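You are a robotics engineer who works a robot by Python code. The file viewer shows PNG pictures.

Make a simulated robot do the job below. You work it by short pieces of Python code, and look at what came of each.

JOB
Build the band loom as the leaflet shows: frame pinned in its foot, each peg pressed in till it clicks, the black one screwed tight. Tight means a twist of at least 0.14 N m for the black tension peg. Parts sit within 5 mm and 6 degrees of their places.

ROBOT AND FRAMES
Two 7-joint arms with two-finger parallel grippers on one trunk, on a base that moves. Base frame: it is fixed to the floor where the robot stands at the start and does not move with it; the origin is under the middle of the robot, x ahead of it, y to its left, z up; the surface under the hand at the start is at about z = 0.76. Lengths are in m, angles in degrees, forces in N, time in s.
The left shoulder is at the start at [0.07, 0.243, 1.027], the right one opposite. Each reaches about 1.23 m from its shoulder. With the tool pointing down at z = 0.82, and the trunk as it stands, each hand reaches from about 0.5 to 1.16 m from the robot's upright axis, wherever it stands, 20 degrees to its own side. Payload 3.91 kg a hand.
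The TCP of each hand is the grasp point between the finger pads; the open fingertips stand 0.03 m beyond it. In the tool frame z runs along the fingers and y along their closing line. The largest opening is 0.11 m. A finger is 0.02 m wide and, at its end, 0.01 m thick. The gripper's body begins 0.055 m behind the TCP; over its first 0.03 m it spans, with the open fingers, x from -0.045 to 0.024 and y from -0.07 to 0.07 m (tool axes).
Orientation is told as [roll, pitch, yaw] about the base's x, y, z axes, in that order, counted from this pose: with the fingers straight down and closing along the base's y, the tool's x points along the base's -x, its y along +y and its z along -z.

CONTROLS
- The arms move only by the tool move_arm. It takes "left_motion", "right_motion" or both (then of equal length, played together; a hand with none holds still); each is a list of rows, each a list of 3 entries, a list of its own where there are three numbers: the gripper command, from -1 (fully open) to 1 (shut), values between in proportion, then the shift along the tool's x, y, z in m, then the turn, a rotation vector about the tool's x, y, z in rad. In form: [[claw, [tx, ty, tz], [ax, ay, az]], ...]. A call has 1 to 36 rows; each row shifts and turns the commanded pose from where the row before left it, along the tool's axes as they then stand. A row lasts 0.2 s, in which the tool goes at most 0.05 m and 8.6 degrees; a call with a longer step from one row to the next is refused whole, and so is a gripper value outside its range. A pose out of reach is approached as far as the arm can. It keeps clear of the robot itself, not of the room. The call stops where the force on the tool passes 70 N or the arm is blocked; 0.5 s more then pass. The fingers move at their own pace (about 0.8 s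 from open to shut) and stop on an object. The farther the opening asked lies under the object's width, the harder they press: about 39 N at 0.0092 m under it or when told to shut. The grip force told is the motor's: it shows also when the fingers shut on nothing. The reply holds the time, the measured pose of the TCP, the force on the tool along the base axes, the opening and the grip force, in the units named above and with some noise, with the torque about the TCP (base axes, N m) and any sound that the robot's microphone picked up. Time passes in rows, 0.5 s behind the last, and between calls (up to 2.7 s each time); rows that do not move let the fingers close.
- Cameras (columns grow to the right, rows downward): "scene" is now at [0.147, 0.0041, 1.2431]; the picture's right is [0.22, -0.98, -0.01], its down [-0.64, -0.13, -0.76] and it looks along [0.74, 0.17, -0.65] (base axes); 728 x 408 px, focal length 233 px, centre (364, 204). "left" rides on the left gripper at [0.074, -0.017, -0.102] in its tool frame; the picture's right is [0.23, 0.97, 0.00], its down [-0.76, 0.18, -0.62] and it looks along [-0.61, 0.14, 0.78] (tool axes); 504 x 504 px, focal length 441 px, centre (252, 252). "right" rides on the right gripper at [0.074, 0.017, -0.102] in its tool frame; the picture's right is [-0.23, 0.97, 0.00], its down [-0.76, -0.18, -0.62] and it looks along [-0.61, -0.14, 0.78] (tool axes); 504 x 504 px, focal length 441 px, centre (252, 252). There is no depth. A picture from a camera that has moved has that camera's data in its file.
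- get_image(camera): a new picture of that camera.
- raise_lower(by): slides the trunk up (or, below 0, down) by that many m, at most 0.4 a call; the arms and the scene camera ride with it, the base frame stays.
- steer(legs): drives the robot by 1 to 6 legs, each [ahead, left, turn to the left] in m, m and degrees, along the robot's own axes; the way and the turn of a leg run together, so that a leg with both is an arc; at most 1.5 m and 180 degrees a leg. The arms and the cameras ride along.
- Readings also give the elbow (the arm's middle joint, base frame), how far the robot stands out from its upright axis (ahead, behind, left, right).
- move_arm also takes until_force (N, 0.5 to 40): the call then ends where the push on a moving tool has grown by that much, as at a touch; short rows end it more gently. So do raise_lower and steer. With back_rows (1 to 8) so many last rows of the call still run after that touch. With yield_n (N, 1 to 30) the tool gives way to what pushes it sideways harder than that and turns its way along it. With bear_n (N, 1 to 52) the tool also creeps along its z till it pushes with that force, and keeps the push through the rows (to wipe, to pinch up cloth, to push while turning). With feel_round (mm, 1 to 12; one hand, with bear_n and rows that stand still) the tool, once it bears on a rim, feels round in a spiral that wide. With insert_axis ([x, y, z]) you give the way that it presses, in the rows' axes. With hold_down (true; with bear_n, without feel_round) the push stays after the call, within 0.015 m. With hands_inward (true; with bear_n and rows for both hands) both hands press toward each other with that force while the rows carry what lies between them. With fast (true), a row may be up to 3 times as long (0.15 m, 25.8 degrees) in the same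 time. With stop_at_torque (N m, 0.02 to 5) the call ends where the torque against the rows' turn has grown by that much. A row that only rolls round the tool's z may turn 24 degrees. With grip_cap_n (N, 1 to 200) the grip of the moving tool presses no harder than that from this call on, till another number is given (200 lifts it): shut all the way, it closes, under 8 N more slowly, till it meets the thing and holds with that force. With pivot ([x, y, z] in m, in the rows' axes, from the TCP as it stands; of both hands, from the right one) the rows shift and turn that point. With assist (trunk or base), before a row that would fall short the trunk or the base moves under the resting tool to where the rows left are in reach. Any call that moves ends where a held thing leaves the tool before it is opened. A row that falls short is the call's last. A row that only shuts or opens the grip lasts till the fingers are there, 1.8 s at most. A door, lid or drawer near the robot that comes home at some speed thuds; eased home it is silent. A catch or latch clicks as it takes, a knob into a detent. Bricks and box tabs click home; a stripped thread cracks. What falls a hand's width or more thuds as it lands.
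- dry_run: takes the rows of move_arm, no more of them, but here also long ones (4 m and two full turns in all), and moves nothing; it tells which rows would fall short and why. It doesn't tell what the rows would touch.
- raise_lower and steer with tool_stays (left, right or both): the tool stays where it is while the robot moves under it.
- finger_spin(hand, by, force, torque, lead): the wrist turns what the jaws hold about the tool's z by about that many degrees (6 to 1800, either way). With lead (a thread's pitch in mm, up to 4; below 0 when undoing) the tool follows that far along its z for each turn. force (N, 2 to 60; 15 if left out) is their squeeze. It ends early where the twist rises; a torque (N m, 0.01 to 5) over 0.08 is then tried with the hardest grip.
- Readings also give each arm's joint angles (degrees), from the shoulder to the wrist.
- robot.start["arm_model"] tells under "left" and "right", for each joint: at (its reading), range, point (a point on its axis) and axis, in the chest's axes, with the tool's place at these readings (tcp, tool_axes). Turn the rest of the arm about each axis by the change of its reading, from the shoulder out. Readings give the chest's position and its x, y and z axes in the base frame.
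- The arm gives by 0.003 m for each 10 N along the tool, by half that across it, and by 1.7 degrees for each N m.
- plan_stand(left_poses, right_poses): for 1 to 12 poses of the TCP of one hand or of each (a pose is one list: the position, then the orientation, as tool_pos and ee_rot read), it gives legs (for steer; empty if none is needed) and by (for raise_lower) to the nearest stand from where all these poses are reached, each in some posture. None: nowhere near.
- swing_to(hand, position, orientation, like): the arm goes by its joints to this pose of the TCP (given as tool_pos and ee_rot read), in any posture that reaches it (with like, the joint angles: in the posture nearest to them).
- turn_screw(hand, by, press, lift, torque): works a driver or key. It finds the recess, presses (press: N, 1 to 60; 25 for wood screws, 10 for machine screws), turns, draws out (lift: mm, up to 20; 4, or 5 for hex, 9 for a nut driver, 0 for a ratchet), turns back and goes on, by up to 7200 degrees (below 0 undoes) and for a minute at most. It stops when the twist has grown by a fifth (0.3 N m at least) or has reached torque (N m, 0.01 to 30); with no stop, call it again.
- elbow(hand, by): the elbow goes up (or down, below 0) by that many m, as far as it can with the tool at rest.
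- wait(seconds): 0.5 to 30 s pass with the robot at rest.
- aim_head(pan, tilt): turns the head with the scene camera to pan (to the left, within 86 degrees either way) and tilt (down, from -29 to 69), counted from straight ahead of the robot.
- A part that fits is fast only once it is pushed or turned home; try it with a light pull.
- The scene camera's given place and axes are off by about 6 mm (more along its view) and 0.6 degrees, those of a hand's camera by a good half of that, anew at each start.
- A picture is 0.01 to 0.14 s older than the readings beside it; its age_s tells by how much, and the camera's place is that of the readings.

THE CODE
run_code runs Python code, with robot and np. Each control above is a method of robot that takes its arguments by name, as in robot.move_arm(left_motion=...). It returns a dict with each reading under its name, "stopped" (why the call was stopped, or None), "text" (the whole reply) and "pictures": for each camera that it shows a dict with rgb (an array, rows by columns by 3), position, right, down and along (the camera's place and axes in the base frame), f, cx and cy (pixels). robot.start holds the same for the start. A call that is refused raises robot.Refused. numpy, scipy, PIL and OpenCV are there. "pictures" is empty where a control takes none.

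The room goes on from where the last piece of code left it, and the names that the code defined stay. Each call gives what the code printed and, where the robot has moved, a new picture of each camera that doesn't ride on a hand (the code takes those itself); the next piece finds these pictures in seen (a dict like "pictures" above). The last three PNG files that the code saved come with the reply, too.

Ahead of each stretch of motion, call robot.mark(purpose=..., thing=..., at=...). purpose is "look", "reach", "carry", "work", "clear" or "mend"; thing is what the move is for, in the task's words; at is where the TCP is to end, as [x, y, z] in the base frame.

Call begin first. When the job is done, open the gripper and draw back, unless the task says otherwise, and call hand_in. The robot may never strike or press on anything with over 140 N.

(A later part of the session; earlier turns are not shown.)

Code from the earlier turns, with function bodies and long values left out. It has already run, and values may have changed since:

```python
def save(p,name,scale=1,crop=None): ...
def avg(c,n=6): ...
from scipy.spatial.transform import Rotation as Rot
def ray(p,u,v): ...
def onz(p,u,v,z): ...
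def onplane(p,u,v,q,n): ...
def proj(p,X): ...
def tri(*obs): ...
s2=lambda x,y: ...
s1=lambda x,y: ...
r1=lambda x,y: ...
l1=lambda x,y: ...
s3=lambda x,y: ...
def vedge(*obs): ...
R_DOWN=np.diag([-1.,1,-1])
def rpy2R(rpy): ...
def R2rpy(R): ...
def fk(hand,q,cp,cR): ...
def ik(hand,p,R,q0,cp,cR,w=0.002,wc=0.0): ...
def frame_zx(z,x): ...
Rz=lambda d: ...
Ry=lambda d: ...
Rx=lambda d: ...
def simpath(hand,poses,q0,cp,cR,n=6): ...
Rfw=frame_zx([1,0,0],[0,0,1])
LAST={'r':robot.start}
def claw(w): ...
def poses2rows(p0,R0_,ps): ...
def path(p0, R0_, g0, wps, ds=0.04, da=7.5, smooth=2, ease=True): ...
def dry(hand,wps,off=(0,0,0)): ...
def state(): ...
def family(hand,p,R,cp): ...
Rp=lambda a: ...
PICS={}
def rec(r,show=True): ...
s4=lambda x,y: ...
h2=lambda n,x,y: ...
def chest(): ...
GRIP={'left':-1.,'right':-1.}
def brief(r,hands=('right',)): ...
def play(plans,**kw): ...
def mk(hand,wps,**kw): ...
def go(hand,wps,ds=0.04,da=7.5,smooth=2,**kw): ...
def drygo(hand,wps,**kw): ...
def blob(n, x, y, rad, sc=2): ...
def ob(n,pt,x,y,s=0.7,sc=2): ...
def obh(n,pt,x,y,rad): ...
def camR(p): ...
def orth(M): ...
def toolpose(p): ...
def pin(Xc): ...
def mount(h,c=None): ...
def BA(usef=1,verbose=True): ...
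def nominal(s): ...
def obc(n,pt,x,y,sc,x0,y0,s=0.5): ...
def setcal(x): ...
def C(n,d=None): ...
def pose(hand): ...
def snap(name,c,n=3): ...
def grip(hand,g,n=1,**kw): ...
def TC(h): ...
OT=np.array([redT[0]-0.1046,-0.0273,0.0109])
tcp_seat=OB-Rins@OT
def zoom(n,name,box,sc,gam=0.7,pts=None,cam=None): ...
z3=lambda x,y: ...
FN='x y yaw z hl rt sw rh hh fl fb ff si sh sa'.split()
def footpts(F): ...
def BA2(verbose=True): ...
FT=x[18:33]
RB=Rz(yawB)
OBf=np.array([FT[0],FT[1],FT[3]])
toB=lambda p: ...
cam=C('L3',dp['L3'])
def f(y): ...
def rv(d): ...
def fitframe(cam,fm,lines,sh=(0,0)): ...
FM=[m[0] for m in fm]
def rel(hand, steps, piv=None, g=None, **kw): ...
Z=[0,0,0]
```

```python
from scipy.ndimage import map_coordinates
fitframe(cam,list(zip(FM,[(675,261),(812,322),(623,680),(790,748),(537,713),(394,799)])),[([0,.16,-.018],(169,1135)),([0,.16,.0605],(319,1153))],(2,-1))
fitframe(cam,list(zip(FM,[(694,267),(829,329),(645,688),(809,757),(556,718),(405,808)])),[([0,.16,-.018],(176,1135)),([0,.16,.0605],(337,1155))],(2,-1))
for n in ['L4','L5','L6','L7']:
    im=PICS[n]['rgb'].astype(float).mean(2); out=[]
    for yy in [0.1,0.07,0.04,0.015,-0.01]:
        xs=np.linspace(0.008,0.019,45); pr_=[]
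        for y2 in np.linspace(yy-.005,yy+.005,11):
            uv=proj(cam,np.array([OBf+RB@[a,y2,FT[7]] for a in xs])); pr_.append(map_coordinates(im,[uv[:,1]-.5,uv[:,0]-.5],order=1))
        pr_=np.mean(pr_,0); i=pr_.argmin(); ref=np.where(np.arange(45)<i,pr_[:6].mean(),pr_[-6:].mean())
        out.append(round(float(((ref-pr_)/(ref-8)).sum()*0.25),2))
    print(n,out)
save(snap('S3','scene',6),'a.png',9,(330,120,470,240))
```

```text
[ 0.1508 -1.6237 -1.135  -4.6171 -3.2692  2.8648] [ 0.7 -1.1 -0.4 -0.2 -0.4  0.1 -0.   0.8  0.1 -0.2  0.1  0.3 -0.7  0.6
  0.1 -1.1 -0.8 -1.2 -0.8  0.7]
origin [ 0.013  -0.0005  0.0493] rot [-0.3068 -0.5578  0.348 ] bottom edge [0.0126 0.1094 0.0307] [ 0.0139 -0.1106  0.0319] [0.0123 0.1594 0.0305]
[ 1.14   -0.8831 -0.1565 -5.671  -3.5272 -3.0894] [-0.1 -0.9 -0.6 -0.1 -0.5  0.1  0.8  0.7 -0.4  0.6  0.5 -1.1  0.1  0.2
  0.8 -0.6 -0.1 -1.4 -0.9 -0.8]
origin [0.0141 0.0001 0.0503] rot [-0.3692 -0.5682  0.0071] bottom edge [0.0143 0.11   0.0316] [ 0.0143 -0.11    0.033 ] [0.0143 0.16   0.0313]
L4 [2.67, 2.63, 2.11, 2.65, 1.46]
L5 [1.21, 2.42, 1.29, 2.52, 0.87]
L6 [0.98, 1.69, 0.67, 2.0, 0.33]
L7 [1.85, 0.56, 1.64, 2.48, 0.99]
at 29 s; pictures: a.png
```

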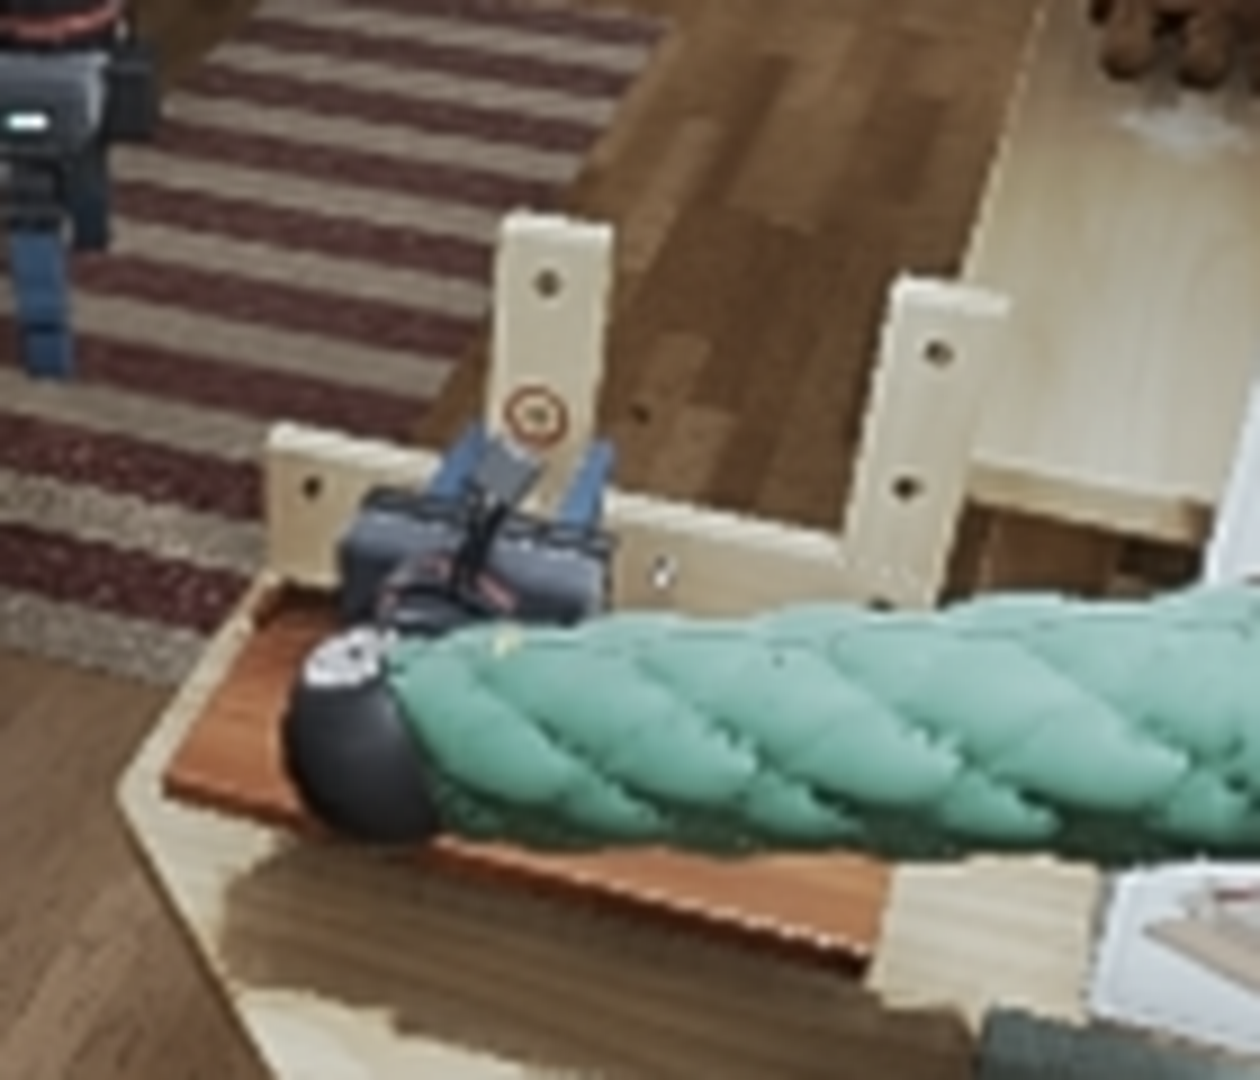

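```python
LOG=[]
def rec(r,show=True):
    LAST['r']=r; LOG.append(r)
    if show: print(r['text'])
    return r
print(state()['chest position'])
robot.mark(purpose='work',thing='frame',at=tcp_seat.tolist())
r=grip('right',1.0,2,bear_n=9,feel_round=3,insert_axis=[-1,0,0]); print(r['chest position'])
snap('L8','left',8); zoom('L8','a.png',(105,150,305,350),6)
```

```text
[-0.0331, 0.2595, 1.2261]
t=37.1 stopped=stopped in row 2 (right hand): it sank and bears again, or is held from two sides; the commanded pose is now the measured one
 right: pos [0.8601, 0.5404, 0.8788] rot [-107.3, 87.9, 76.5] F [-1.0, 0.1, -2.5] T [0.29, 0.12, -0.04] w 0.0445 gf 38.9 q [75.9, 11.3, -108.3, 80.9, -15.4, -83.4, -65.0] elbow [0.5937, 0.0718, 1.0816]
 left_mean force: [-0.01, -0.11, -0.01]
 right_mean force: [-0.08, 0.34, 0.91]
 right joints allow a turn about the tool's z of: [280.0, -130.0]
 the right tool went since the first touch: [-0.0007, -0.0009, -0.031]
 stopped in row 2 (right hand): it sank and bears again, or is held from two sides; the commanded pose is now the measured one
[-0.0332, 0.2595, 1.2261]
at 37 s; pictures: scene, a.png
```

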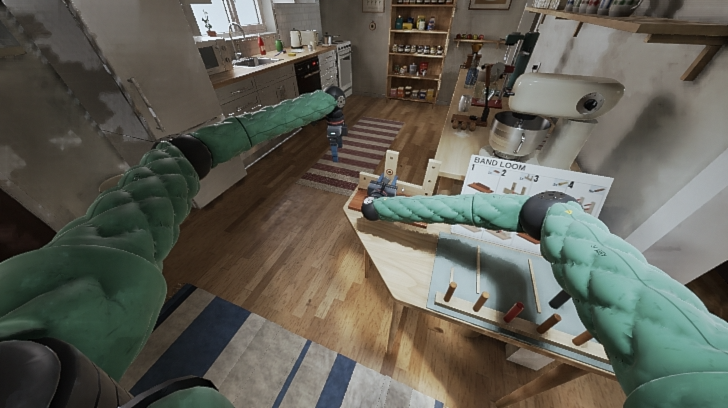

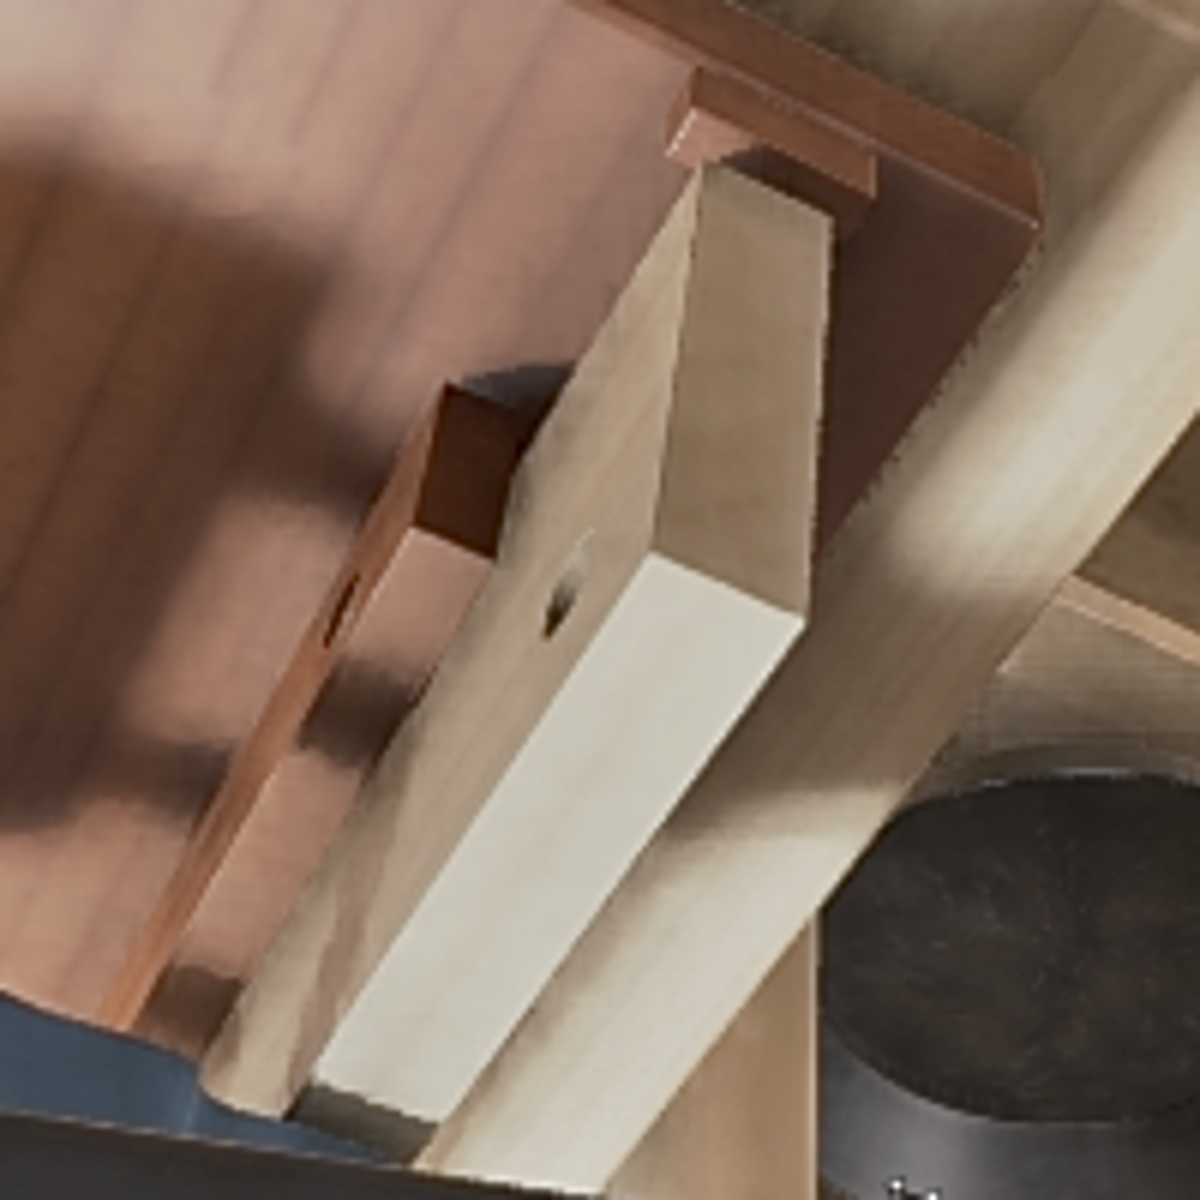

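```python
o,R=fitframe(cam,list(zip(FM[:5],[(703,160),(834,217),(651,550),(806,612),(567,582)])),[([0,.16,.0605],(312,1081))],(1,0))
print(np.degrees(Rot.from_matrix(RB.T@pose('right')[1]@Rfw.T).as_rotvec()))
print(toB(onz(cam,*z3(702,160),FT[3]+FT[13])),toB(onz(cam,*z3(833,217),FT[3]+FT[13])))
print(proj(cam,o+R@[0,.05,.0605]),z3(312,1081))
save(snap('R9','right'),'a.png',2)
```

```text
[ 3.1757 -2.657   2.3815 -2.6318  4.1685  5.9539] [ 1.  -1.2 -0.8  0.6 -0.4 -0.6 -0.2  1.6  1.7 -0.1 -1.4  2.1 -1.8  1.6
 -0.7  1.   1.5]
origin [0.0147 0.0008 0.02  ] rot [ 1.8767 -0.4231  0.3049] bottom edge [0.0142 0.1113 0.0056] [ 0.0154 -0.1086 -0.0016] [0.0139 0.1613 0.0072]
[ 2.0089 -0.6777 -0.0327]
[0.013  0.1628 0.0112] [0.031  0.1636 0.0112]
[150.0146 340.044 ] (157.0, 330.16666666666663)
at 37 s; pictures: a.png
```

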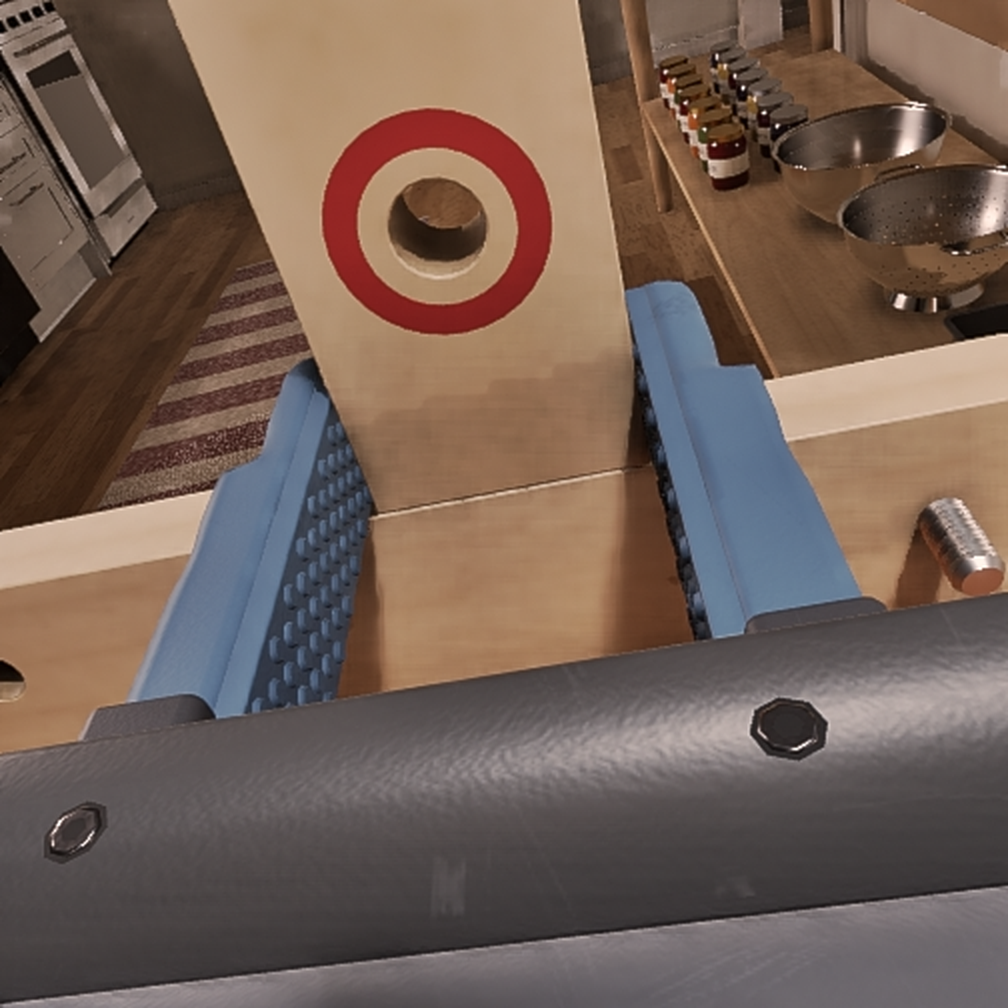

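```python
redT=onz(TC('right'),438/2,228.5/2,0.0109); OT[0]=redT[0]-0.1046; print(redT)
pivR=OT+Rfw.T@[0.009,-0.16,-0.018]
r=rel('right',[([0,-0.003,0.0007],Z,3),([0,0,-0.0007],[-2.0,0.3,0],6),(Z,Z,2)],piv=pivR)
snap('L9','left',8); zoom('L9','a.png',(105,150,305,350),6)
print(np.degrees(Rot.from_matrix(RB.T@pose('right')[1]@Rfw.T).as_rotvec()))
```

```text
[0.0335 0.0006 0.0109]
t=39.3 stopped=None
 right: pos [0.8604, 0.5413, 0.873] rot [160.4, 89.5, -15.9] F [0.2, -1.0, -5.2] T [-0.04, 0.13, -0.03] w 0.0445 gf 39.2 q [75.8, 11.0, -108.9, 80.4, -15.2, -83.3, -66.5] elbow [0.5908, 0.0708, 1.0772]
 left_mean force: [-0.24, -0.24, 0.08]
 right_mean force: [-0.07, -0.99, -4.42]
 right joints allow a turn about the tool's z of: [280.0, -130.0]
[-0.2231 -0.461  -0.1588]
at 39 s; pictures: scene, a.png
```

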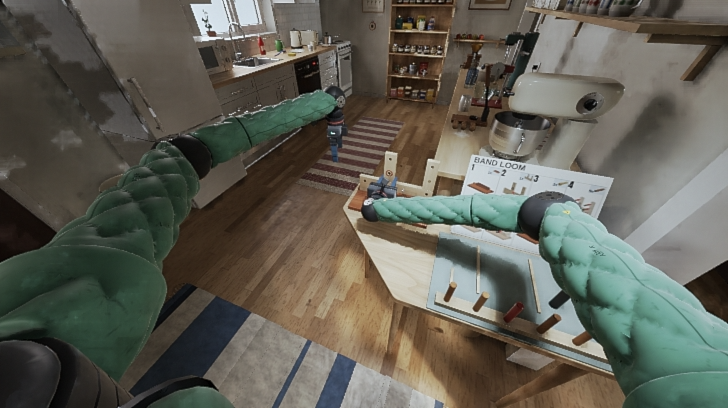

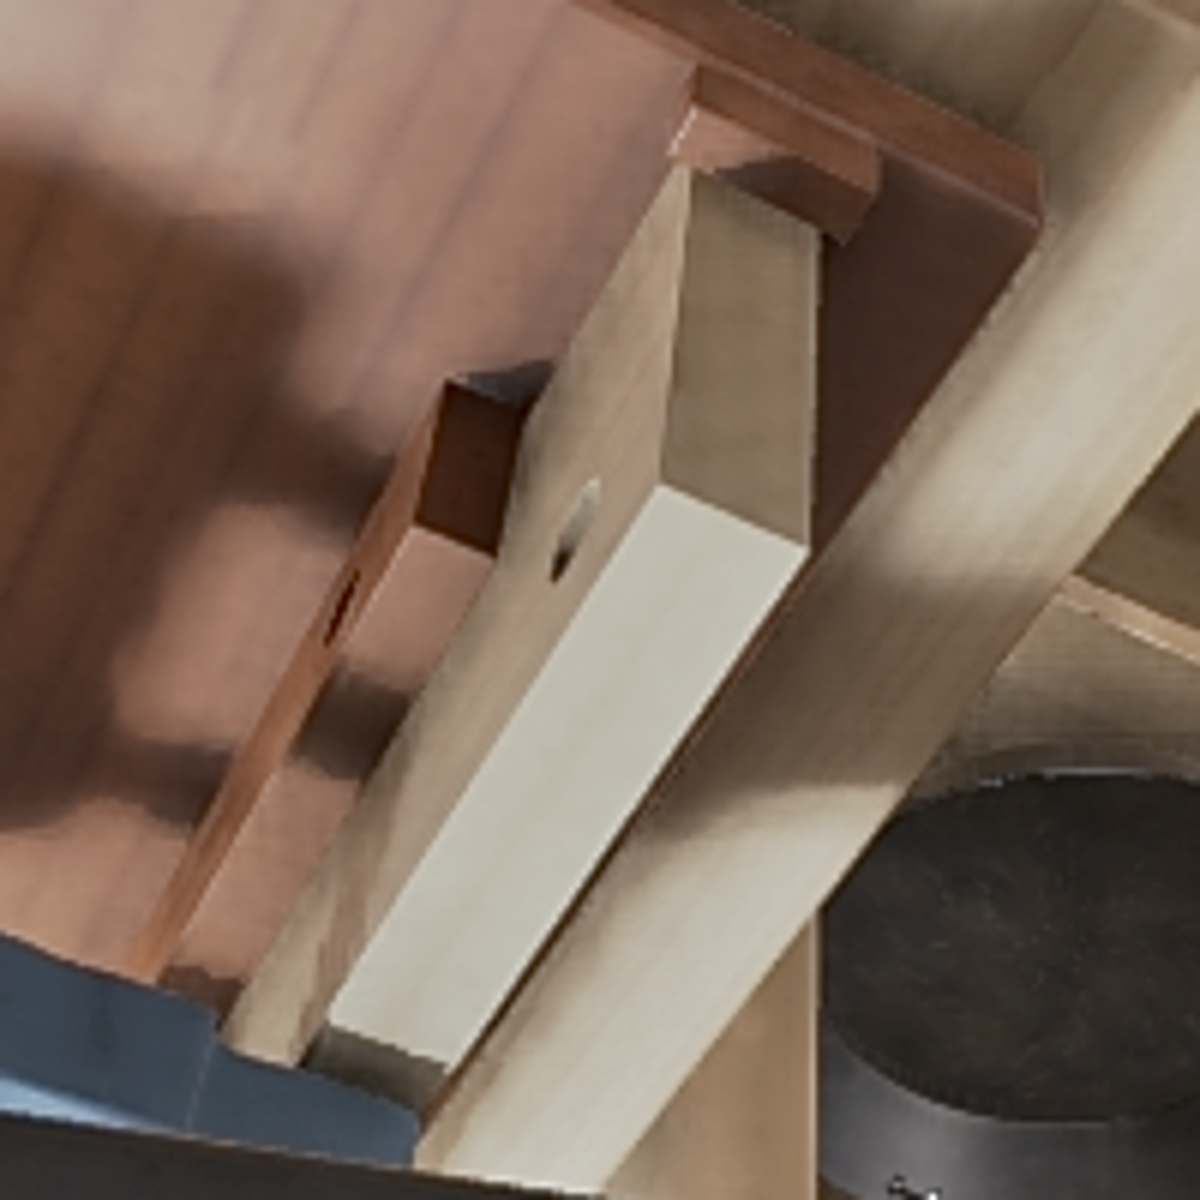

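```python
r=rel('right',[([0,-0.0008,-0.0008],[0.15,0.2,0],1),([0,0,-0.005],Z,4)],piv=OT,until_force=10)
snap('L10','left',8); zoom('L10','a.png',(105,150,305,350),6)
print(np.degrees(Rot.from_matrix(RB.T@pose('right')[1]@Rfw.T).as_rotvec())); pr,Rr=pose('right'); print(toB(pr+Rr@OT),toB(np.array(r['right_tool_pos'])+Rr@OT))
save(snap('R10','right'),'b.png',2)
```

```text
t=40.9 stopped=stopped in row 5 (right hand): the force on the tool changed by as much as was asked; the commanded pose now lies on the row's line, as far along as the tool got
 right: pos [0.8601, 0.5402, 0.8723] rot [160.1, 89.6, -16.0] F [0.7, 0.6, -4.2] T [0.29, 0.05, -0.01] w 0.0445 gf 39.8 q [75.7, 11.1, -108.8, 80.5, -15.3, -83.2, -66.6] elbow [0.5931, 0.0706, 1.0762]
 right joints allow a turn about the tool's z of: [280.0, -130.0]
 stopped in row 5 (right hand): the force on the tool changed by as much as was asked; the commanded pose now lies on the row's line, as far along as the tool got
[-0.2378 -0.3982 -0.0766]
[ 0.0105 -0.0009  0.0169] [ 0.0113 -0.0002  0.0172]
at 41 s; pictures: scene, a.png, b.png
```

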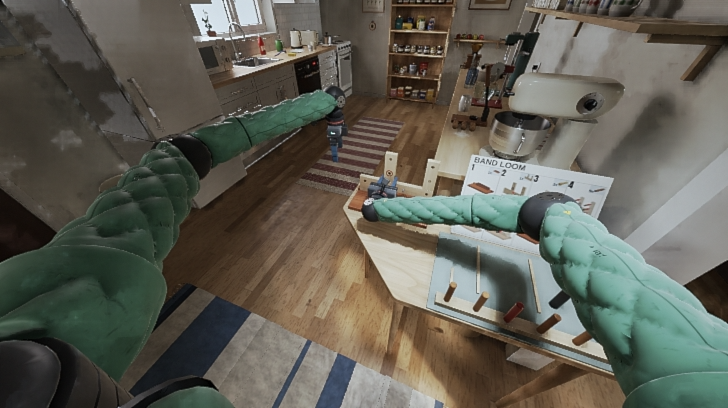

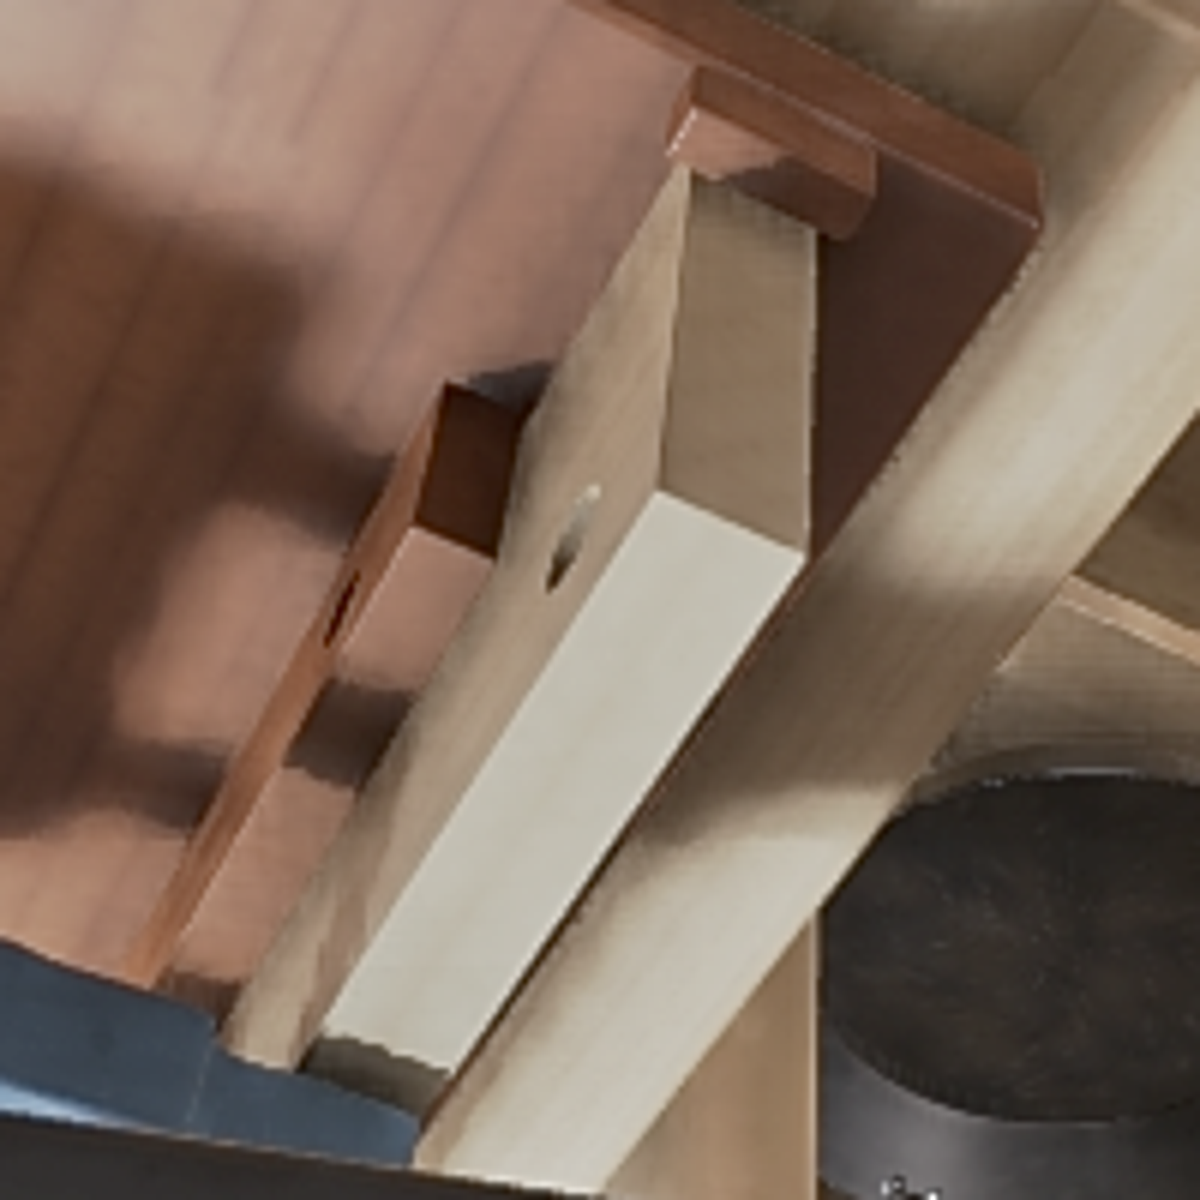

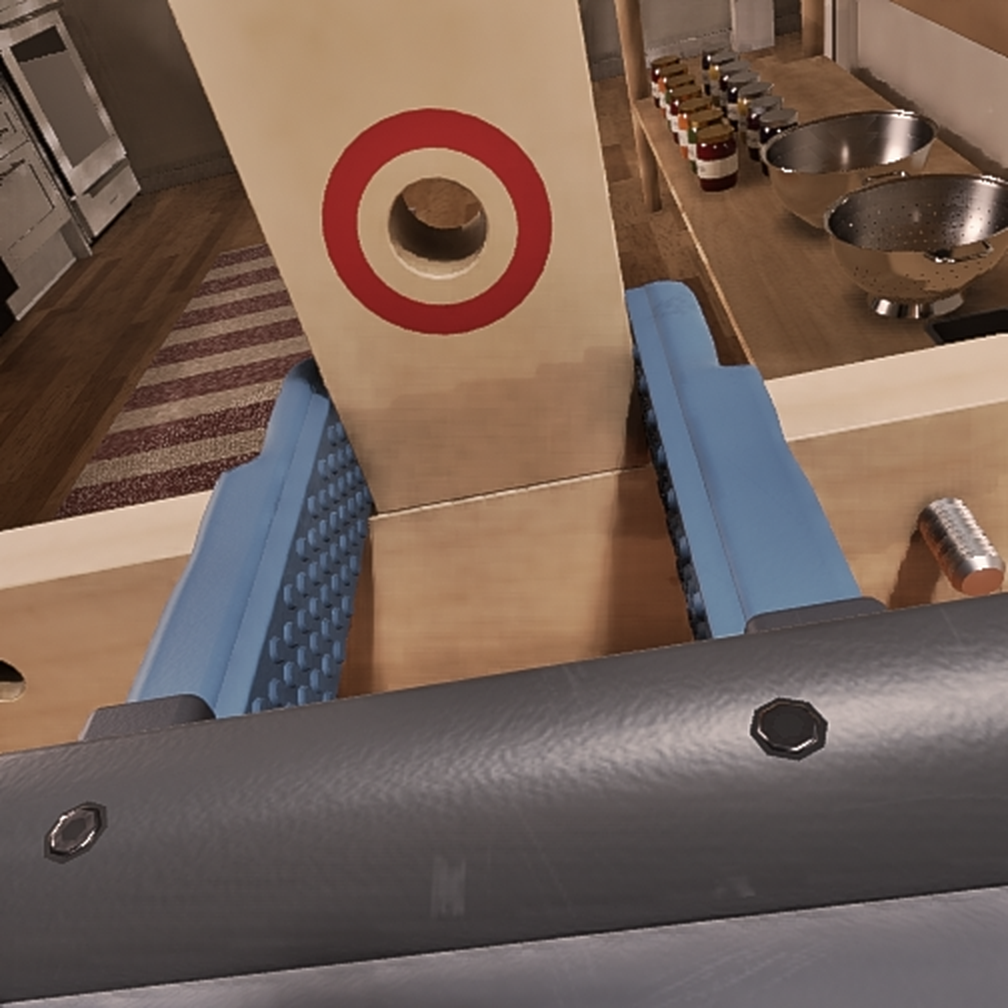

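```python
Rins=RB@Rfw
robot.mark(purpose='clear',thing='frame',at=[0.70,0.50,0.92])
grip('right',claw(0.062))
pr,Rr=pose('right')
go('right',[(pr+RB@[-0.06,0,0.005],Rins,claw(0.062)),([0.72,0.50,0.91],Rp(88),claw(0.062))])
save(snap('R11','right',6),'a.png',2); snap('L11','left',6); zoom('L11','b.png',(105,150,305,350),6)
```

```text
t=41.4 stopped=None
 right: pos [0.8606, 0.5398, 0.8726] rot [-121.8, 89.7, 62.0] F [-0.2, 0.1, 0.2] T [0.02, -0.01, -0.03] w 0.0617 gf 0.1 q [75.6, 11.2, -108.6, 80.5, -15.1, -83.0, -66.4] elbow [0.5931, 0.0706, 1.0762]
 left_mean force: [0.0, -0.05, -0.35]
 right_mean force: [0.1, 0.21, -0.96]
 right joints allow a turn about the tool's z of: [280.0, -130.0]
t=43.4 stopped=None
 right: pos [0.721, 0.4995, 0.91] rot [1.2, 87.9, -174.8] F [-0.2, 0.8, -0.7] T [0.0, -0.01, -0.02] w 0.0617 gf 0.1 q [76.3, 16.8, -108.4, 103.1, -14.2, -98.5, -71.3] elbow [0.5961, 0.0169, 1.0863]
 right joints allow a turn about the tool's z of: [300.0, -140.0]
at 43 s; pictures: scene, a.png, b.png
```

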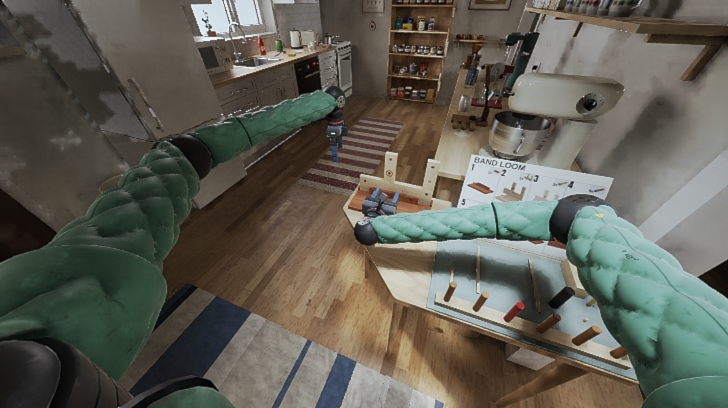

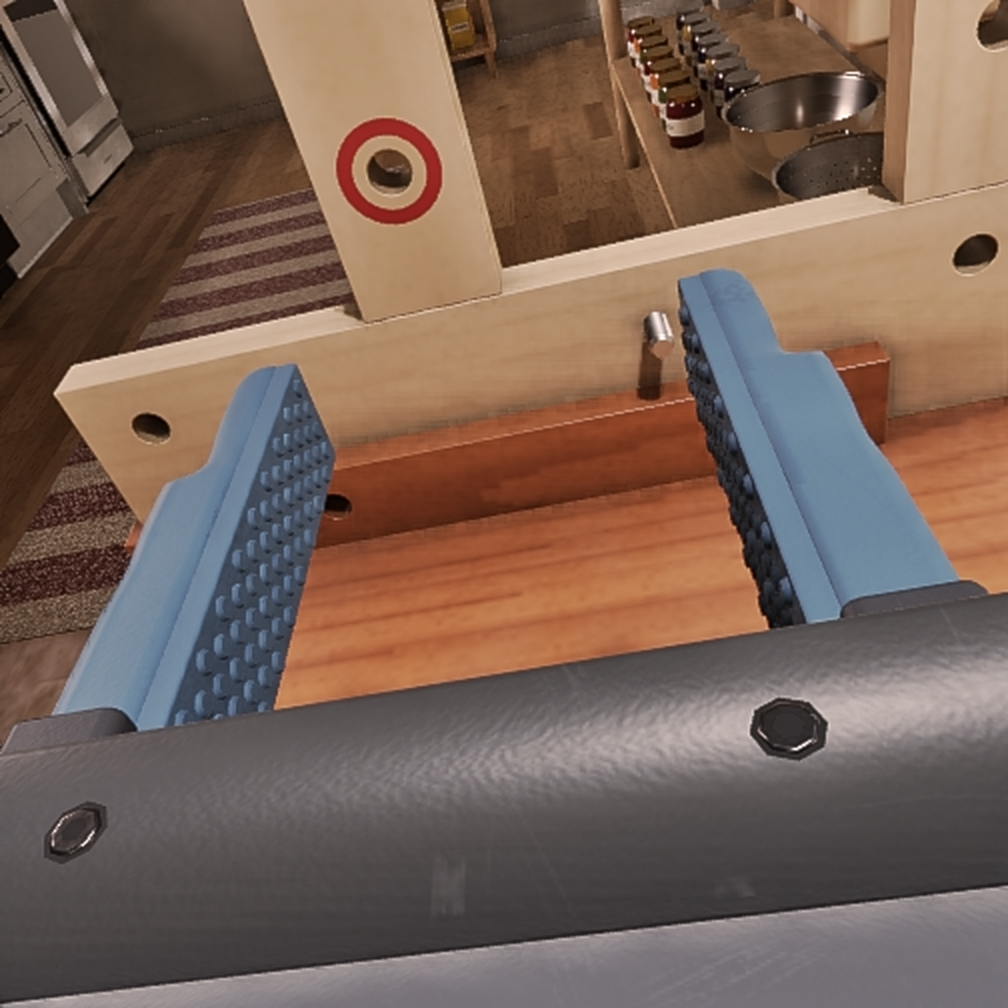

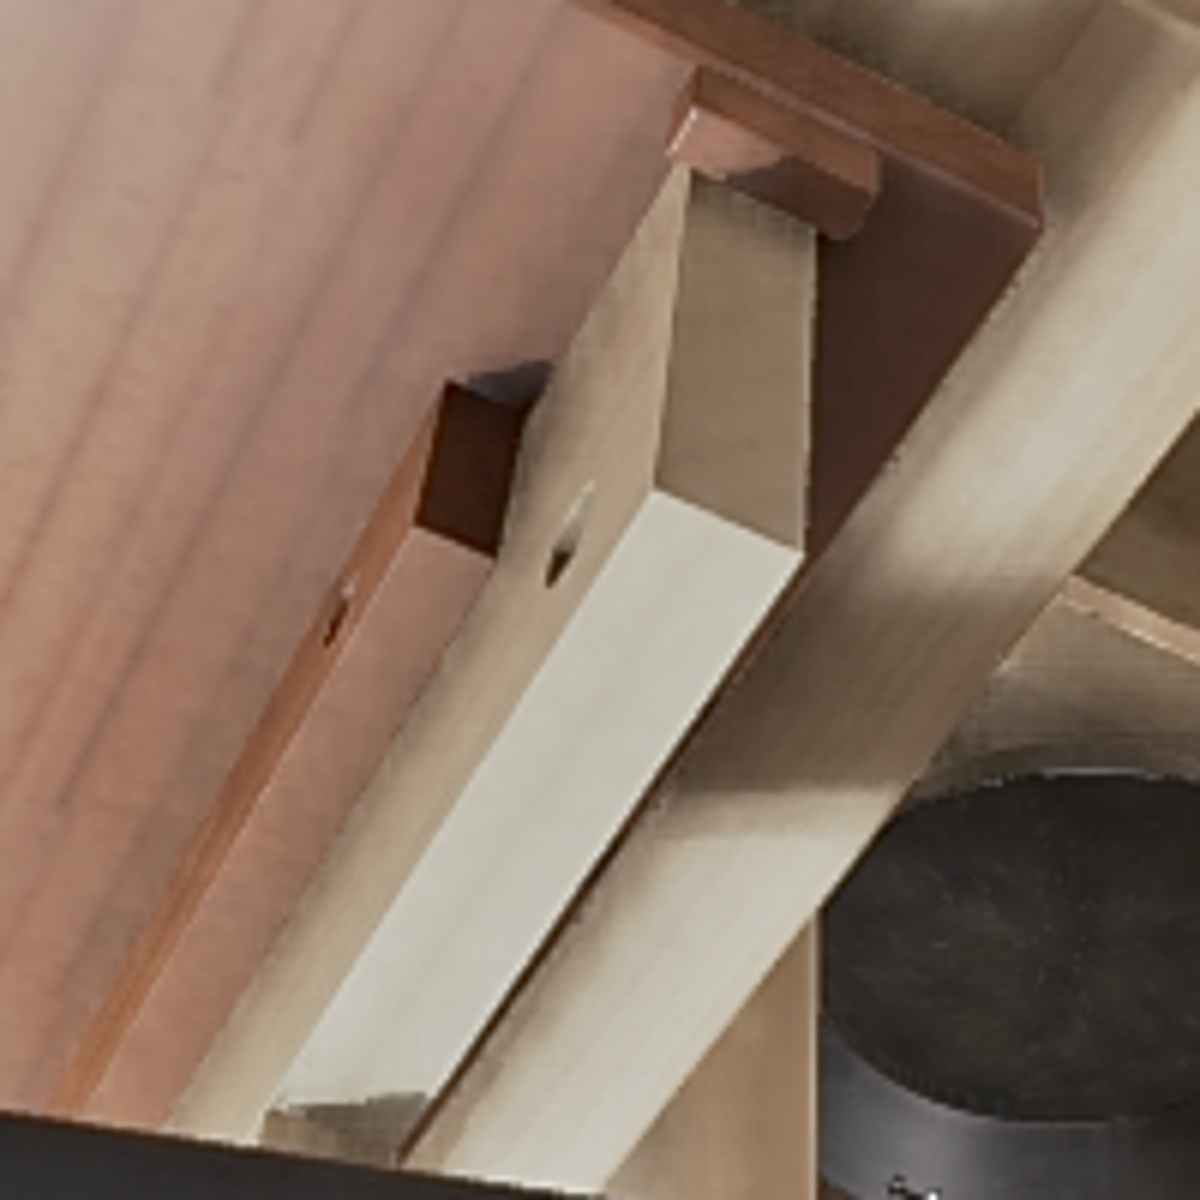

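```python
FRM=dict(red=(0.0273,0.1046),topM=(0.0273,0.1706),topR=(-0.138,0.1706),midR=(-0.138,0.1044),lowR=(-0.138,0.0394),lowL=(0.135,0.0394),jL=(0.0499,0.0606),jR=(0.0049,0.0606),jR2=(-0.115,0.0606),cTL=(0.16,0.0606))
_fp=footpts
FN=FN[:15]+['fdx','fdy','fpitch']; F0=np.r_[FT[:15],0.0125,0,0]
def footpts(F):
    D=_fp(F[:15]); Q=Rz(np.degrees(F[2])); P_=Ry(np.degrees(F[17]))
    for k,(a,b) in FRM.items(): D['F'+k]=Q@(P_@[0,a,b]+[F[15],F[16],F[8]])+[F[0],F[1],F[3]]
    D['FcTLb']=Q@(P_@[0.018,.16,.0606]+[F[15],F[16],F[8]])+[F[0],F[1],F[3]]
    return D
for k,(a,b) in dict(Fred=(389.5,172),FjL=(364,323),FjR=(501,294),FjR2=(902,204),FcTL=(54,396),FlowL=(151,428.5),FlowR=(975,255),r1R=(889,360),r2R=(878,341),r0R=(885,443),fhL=(337,506)).items(): ob('R11',k,a,b,0.5)
ob('R10','Fred',438,228.5,.5);ob('R10','FjL',377,516);ob('R10','FjR',651,465)
for k,(a,b) in dict(r0L=(446,379),r1L=(413,526),r2L=(496,559),fBL=(1045,228),sL1=(695,106),sL3=(881,191),FcTL=(651,488),FcTLb=(805,551)).items(): obc('L11',k,a,b,6,105,150)
x,X,dp=BA2(); setcal(x); FT=x[18:36]
for n in dp: print(n,(dp[n]*1e3).round(1),((PICS[n]['tcp']-toolpose(PICS[n])[0])*1e3).round(1))
yawB=np.degrees(FT[2]); RB=Rz(yawB); OBf=np.array([FT[0],FT[1],FT[3]]); print(yawB,X['p1'],X['mat'])
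def Rpick(az,a): return Rz(az)@Ry(-a)@R_DOWN     # tool leans toward azimuth az, camera below
R1p=Rpick(50,40); pre1=X['p1']-R1p[:,2]*0.13
wr=[([0.66,0.30,1.02],Rz(30)@Rp(55),claw(0.05)),([0.62,-0.02,1.05],Rz(150)@R_DOWN@np.eye(3),claw(0.04)),(pre1,R1p,claw(0.036))]
cp,cR=chest(); print(pre1)
for nm,mid1,mid2 in [('a',Rp(50)@Rz(20),Rz(115)@R_DOWN),('b',Rp(55)@Rz(30),Rz(30)@Ry(-25)@Rz(70)@R_DOWN)]:
    simpath('right',[('m1',[0.66,0.30,1.02],mid1),('m2',[0.62,-0.02,1.05],mid2),('pre',pre1,R1p),('pin1',X['p1']-R1p[:,2]*0.02,R1p),('pin2',[0.77,-0.21,0.84],Rpick(-10,40))],state()['right_joint angles'],cp,cR)
```

```text
cost 67.57098612311256 
right [-0.259   1.3301  2.1553] [-0.2471 -0.1537  0.1856] sd [0.5011 0.2876 0.5389] 
left [-2.0208 -2.4845  7.1296] [-0.0458 -0.0142  0.2116] sd [0.5275 0.3957 0.6853] 
fing [-0.1382  1.259   0.1282] odo [-0.7854 -0.1476  0.2941]
{'x': (0.862, 0.46), 'y': (0.5124, 0.37), 'yaw': (0.0678, 1.84), 'z': (0.7825, 0.63), 'hl': (0.1098, 0.16), 'rt': (0.0117, 0.23), 'sw': (0.0195, 0.42), 'rh': (0.0335, 0.29), 'hh': (0.0179, 0.35), 'fl': (0.169, 0.24), 'fb': (0.0586, 0.35), 'ff': (0.1089, 0.4), 'si': (0.1614, 0.35), 'sh': (0.0114, 0.41), 'sa': (0.0129, 0.16), 'fdx': (0.0111, 0.69), 'fdy': (0.0002, 0.22), 'fpitch': (0.0158, 11.17)}
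big [('L1', 'r0R', [0.3, -1.5]), ('R11', 'FcTL', [-0.7, -1.3])] fing res 2.9788749070560243
L0 [-1.1 -0.5  0.3  0.2  0.1  0.1] [-1.7 -0.9  0.8]
L1 [-0.5 -0.2 -0.1 -0.2 -0.4  0.1] [-2.1 -0.2 -0.6]
L11 [-0.5 -0.2 -0.6  0.1  0.1 -0.2] [-1.  -0.  -1.1]
L3 [-0.5  0.  -0.6  0.2 -0.  -0.3] [-0.9 -0.  -1.1]
R0 [-0.1  0.4  0.1  0.3  0.2  0.1] [0.5 0.7 0. ]
R1 [ 0.7 -0.3 -0.3  0.1 -0.2 -0.2] [ 1.5 -1.  -0.8]
R10 [ 0.6  0.6  0.2 -0.2 -0.1  0. ] [0.8 0.8 0.3]
R11 [-0.1  0.1  0.2  0.9  0.   0.2] [0.1 0.2 0.2]
R2 [ 0.4  0.1  0.3 -0.4 -0.4  0. ] [0.5 0.7 0.5]
R3 [-0.1 -0.6  1.1 -0.6 -0.2 -0.3] [-0.8 -0.2  2.2]
R4 [-0.3  0.7  0.3 -0.2 -0.1  0.1] [-0.3  1.5  2.3]
R5 [0.4 1.5 0.3 0.1 0.  0. ] [0.7 1.9 0.5]
3.8826608902632507 [ 0.6538 -0.1661  0.8238] [0.7717 0.2857 0.7696]
[ 0.6001 -0.2301  0.9234]
m1         [ 75.  44. -84. 130.  29. -94. -70.] err (0, 0) elbow [ 0.54 -0.21  1.13]
m2         [ 78.  77. -75. 124.  90. -93. -56.] err (0, 0) elbow [ 0.33 -0.43  1.21]
pre        [ 68. 104. -92. 118. 113. -32. -44.] err (0, 0) elbow [ 0.1  -0.49  1.27]
pin1       [ 61.  94. -91. 113. 105. -24. -36.] err (0, 0) elbow [ 0.19 -0.48  1.23]
pin2       [ 59.  83. -84. 108.  37. -47.  73.] err (0, 0) elbow [ 0.27 -0.45  1.18]
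m1         [ 71.  43. -81. 130.  21. -95. -62.] err (0, 0) elbow [ 0.53 -0.21  1.1 ]
m2         [ 66.  86. -66. 132.  77. -68. -40.] err (0, 0) elbow [ 0.25 -0.46  1.22]
pre        [ 61. 104. -86. 118. 116. -31. -45.] err (0, 0) elbow [ 0.1  -0.49  1.28]
pin1       [ 55.  94. -86. 113. 105. -24. -36.] err (0, 0) elbow [ 0.19 -0.48  1.24]
pin2       [ 54.  83. -79. 108.  37. -48.  73.] err (0, 0) elbow [ 0.27 -0.45  1.18]
at 43 s; pictures: none, as the robot has not moved
```

```python
def posem(hand):
    p,R=pose0(hand); r=state()
    return (p+np.array(r[hand+'_tool_pos']))/2, R
if 'pose0' not in globals(): pose0=pose
pose=posem
pre1=X['p1']-R1p[:,2]*0.10+[0,0,0.005]
wr=[([0.66,0.30,1.0],Rp(50)@Rz(20),claw(0.05)),([0.62,-0.04,1.02],Rz(115)@R_DOWN,claw(0.04)),(pre1,R1p,claw(0.036))]
if drygo('right',wr):
    robot.mark(purpose='reach',thing='pin',at=[0.645,-0.177,0.836])
    go('right',wr); save(snap('R12','right',6),'a.png',2)
```

```text
27 every row is in reach
t=49.9 stopped=None
 right: pos [0.6148, -0.2154, 0.9001] rot [0.3, -40.0, 50.0] F [-0.3, 1.4, -0.1] T [0.02, -0.04, -0.02] w 0.0359 gf 0.0 q [56.6, 102.0, -82.7, 118.7, 110.0, -28.5, -38.9] elbow [0.1248, -0.5056, 1.2651]
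 right joints allow a turn about the tool's z of: [250.0, -130.0]
at 50 s; pictures: scene, a.png
```

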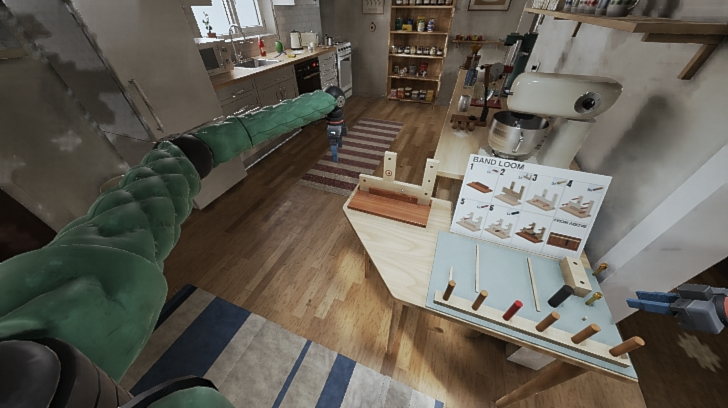

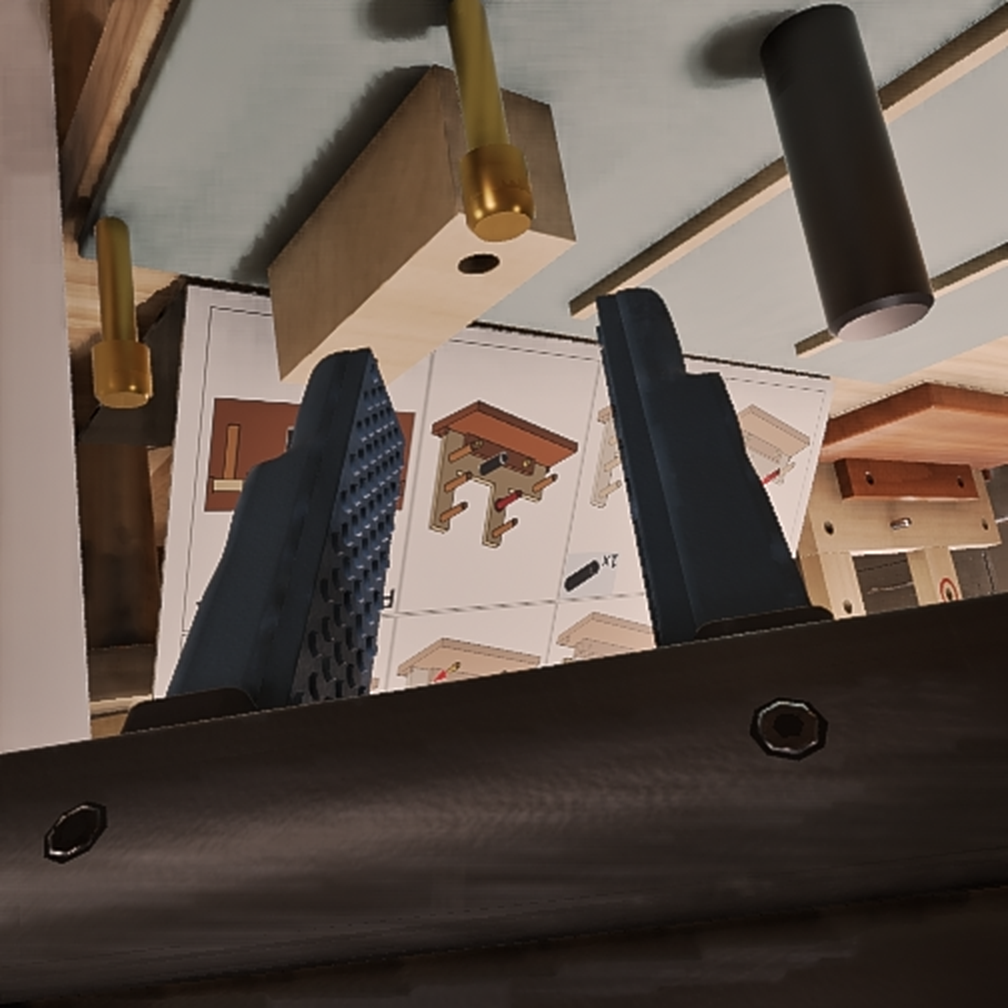

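```python
ob('R12','p1',502,225,.5);ob('R12','p2',124,402,.6);ob('R0','p2',441.5,401,.6);ob('R1','p2',457,251,.8);obh('R12','bn',479,264,20)
for k,(a,b) in dict(fhR=(869,478),fhL=(960,481),FlowR=(828,528),FlowL=(986,525),FmidR=(847,607)).items(): ob('R12',k,a,b,0.5)
def refit(v=True):
    global x,X,dp,FT,yawB,RB,OBf
    x,X,dp=BA2(v); setcal(x); FT=x[18:36]; yawB=np.degrees(FT[2]); RB=Rz(yawB); OBf=np.array([FT[0],FT[1],FT[3]])
refit(); print(X['p1'],X['p2'],X['bn'],dp['R12'])
c12=C('R12',dp['R12'])
def onvert(cam,u,v,P_):
    n=np.r_[(P_-cam['position'])[:2],0]; return onplane(cam,u,v,P_,n/np.linalg.norm(n))
print('wall corner',vedge((c12,35,185),(C('R1',dp['R1']),343/2,695/2)))
zoom('R12','a.png',(200,0,300,140),8); zoom('R12','b.png',(20,95,100,215),9); zoom('R12','c.png',(360,0,490,190),6)
```

```text
cost 75.48144318071348 
right [-0.5903  1.2078  2.2399] [-0.2748 -0.0942  0.1857] sd [0.4599 0.2446 0.5255] 
left [-2.1988 -2.4196  7.237 ] [-0.0359 -0.006   0.208 ] sd [0.5073 0.3882 0.6739] 
fing [-0.1702  1.1325 -0.0285] odo [-0.8994  0.0022  0.0488]
{'x': (0.8621, 0.44), 'y': (0.5123, 0.37), 'yaw': (0.0678, 1.63), 'z': (0.7824, 0.6), 'hl': (0.1098, 0.16), 'rt': (0.0117, 0.23), 'sw': (0.0195, 0.42), 'rh': (0.0335, 0.29), 'hh': (0.0179, 0.34), 'fl': (0.169, 0.24), 'fb': (0.0586, 0.35), 'ff': (0.1089, 0.4), 'si': (0.1613, 0.34), 'sh': (0.0114, 0.41), 'sa': (0.0129, 0.16), 'fdx': (0.0114, 0.6), 'fdy': (0.0002, 0.21), 'fpitch': (0.0122, 9.37)}
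big [('L1', 'r0R', [0.3, -1.5]), ('R11', 'FcTL', [-0.8, -1.3])] fing res 3.0700041489101864
[ 0.6533 -0.166   0.8257] [ 0.779  -0.2102  0.8272] [ 0.6909 -0.1402  0.8104] [ 0.0006 -0.     -0.0003 -0.0008  0.0001  0.0006]
wall corner [ 0.7641 -0.229 ]
at 50 s; pictures: a.png, b.png, c.png
```

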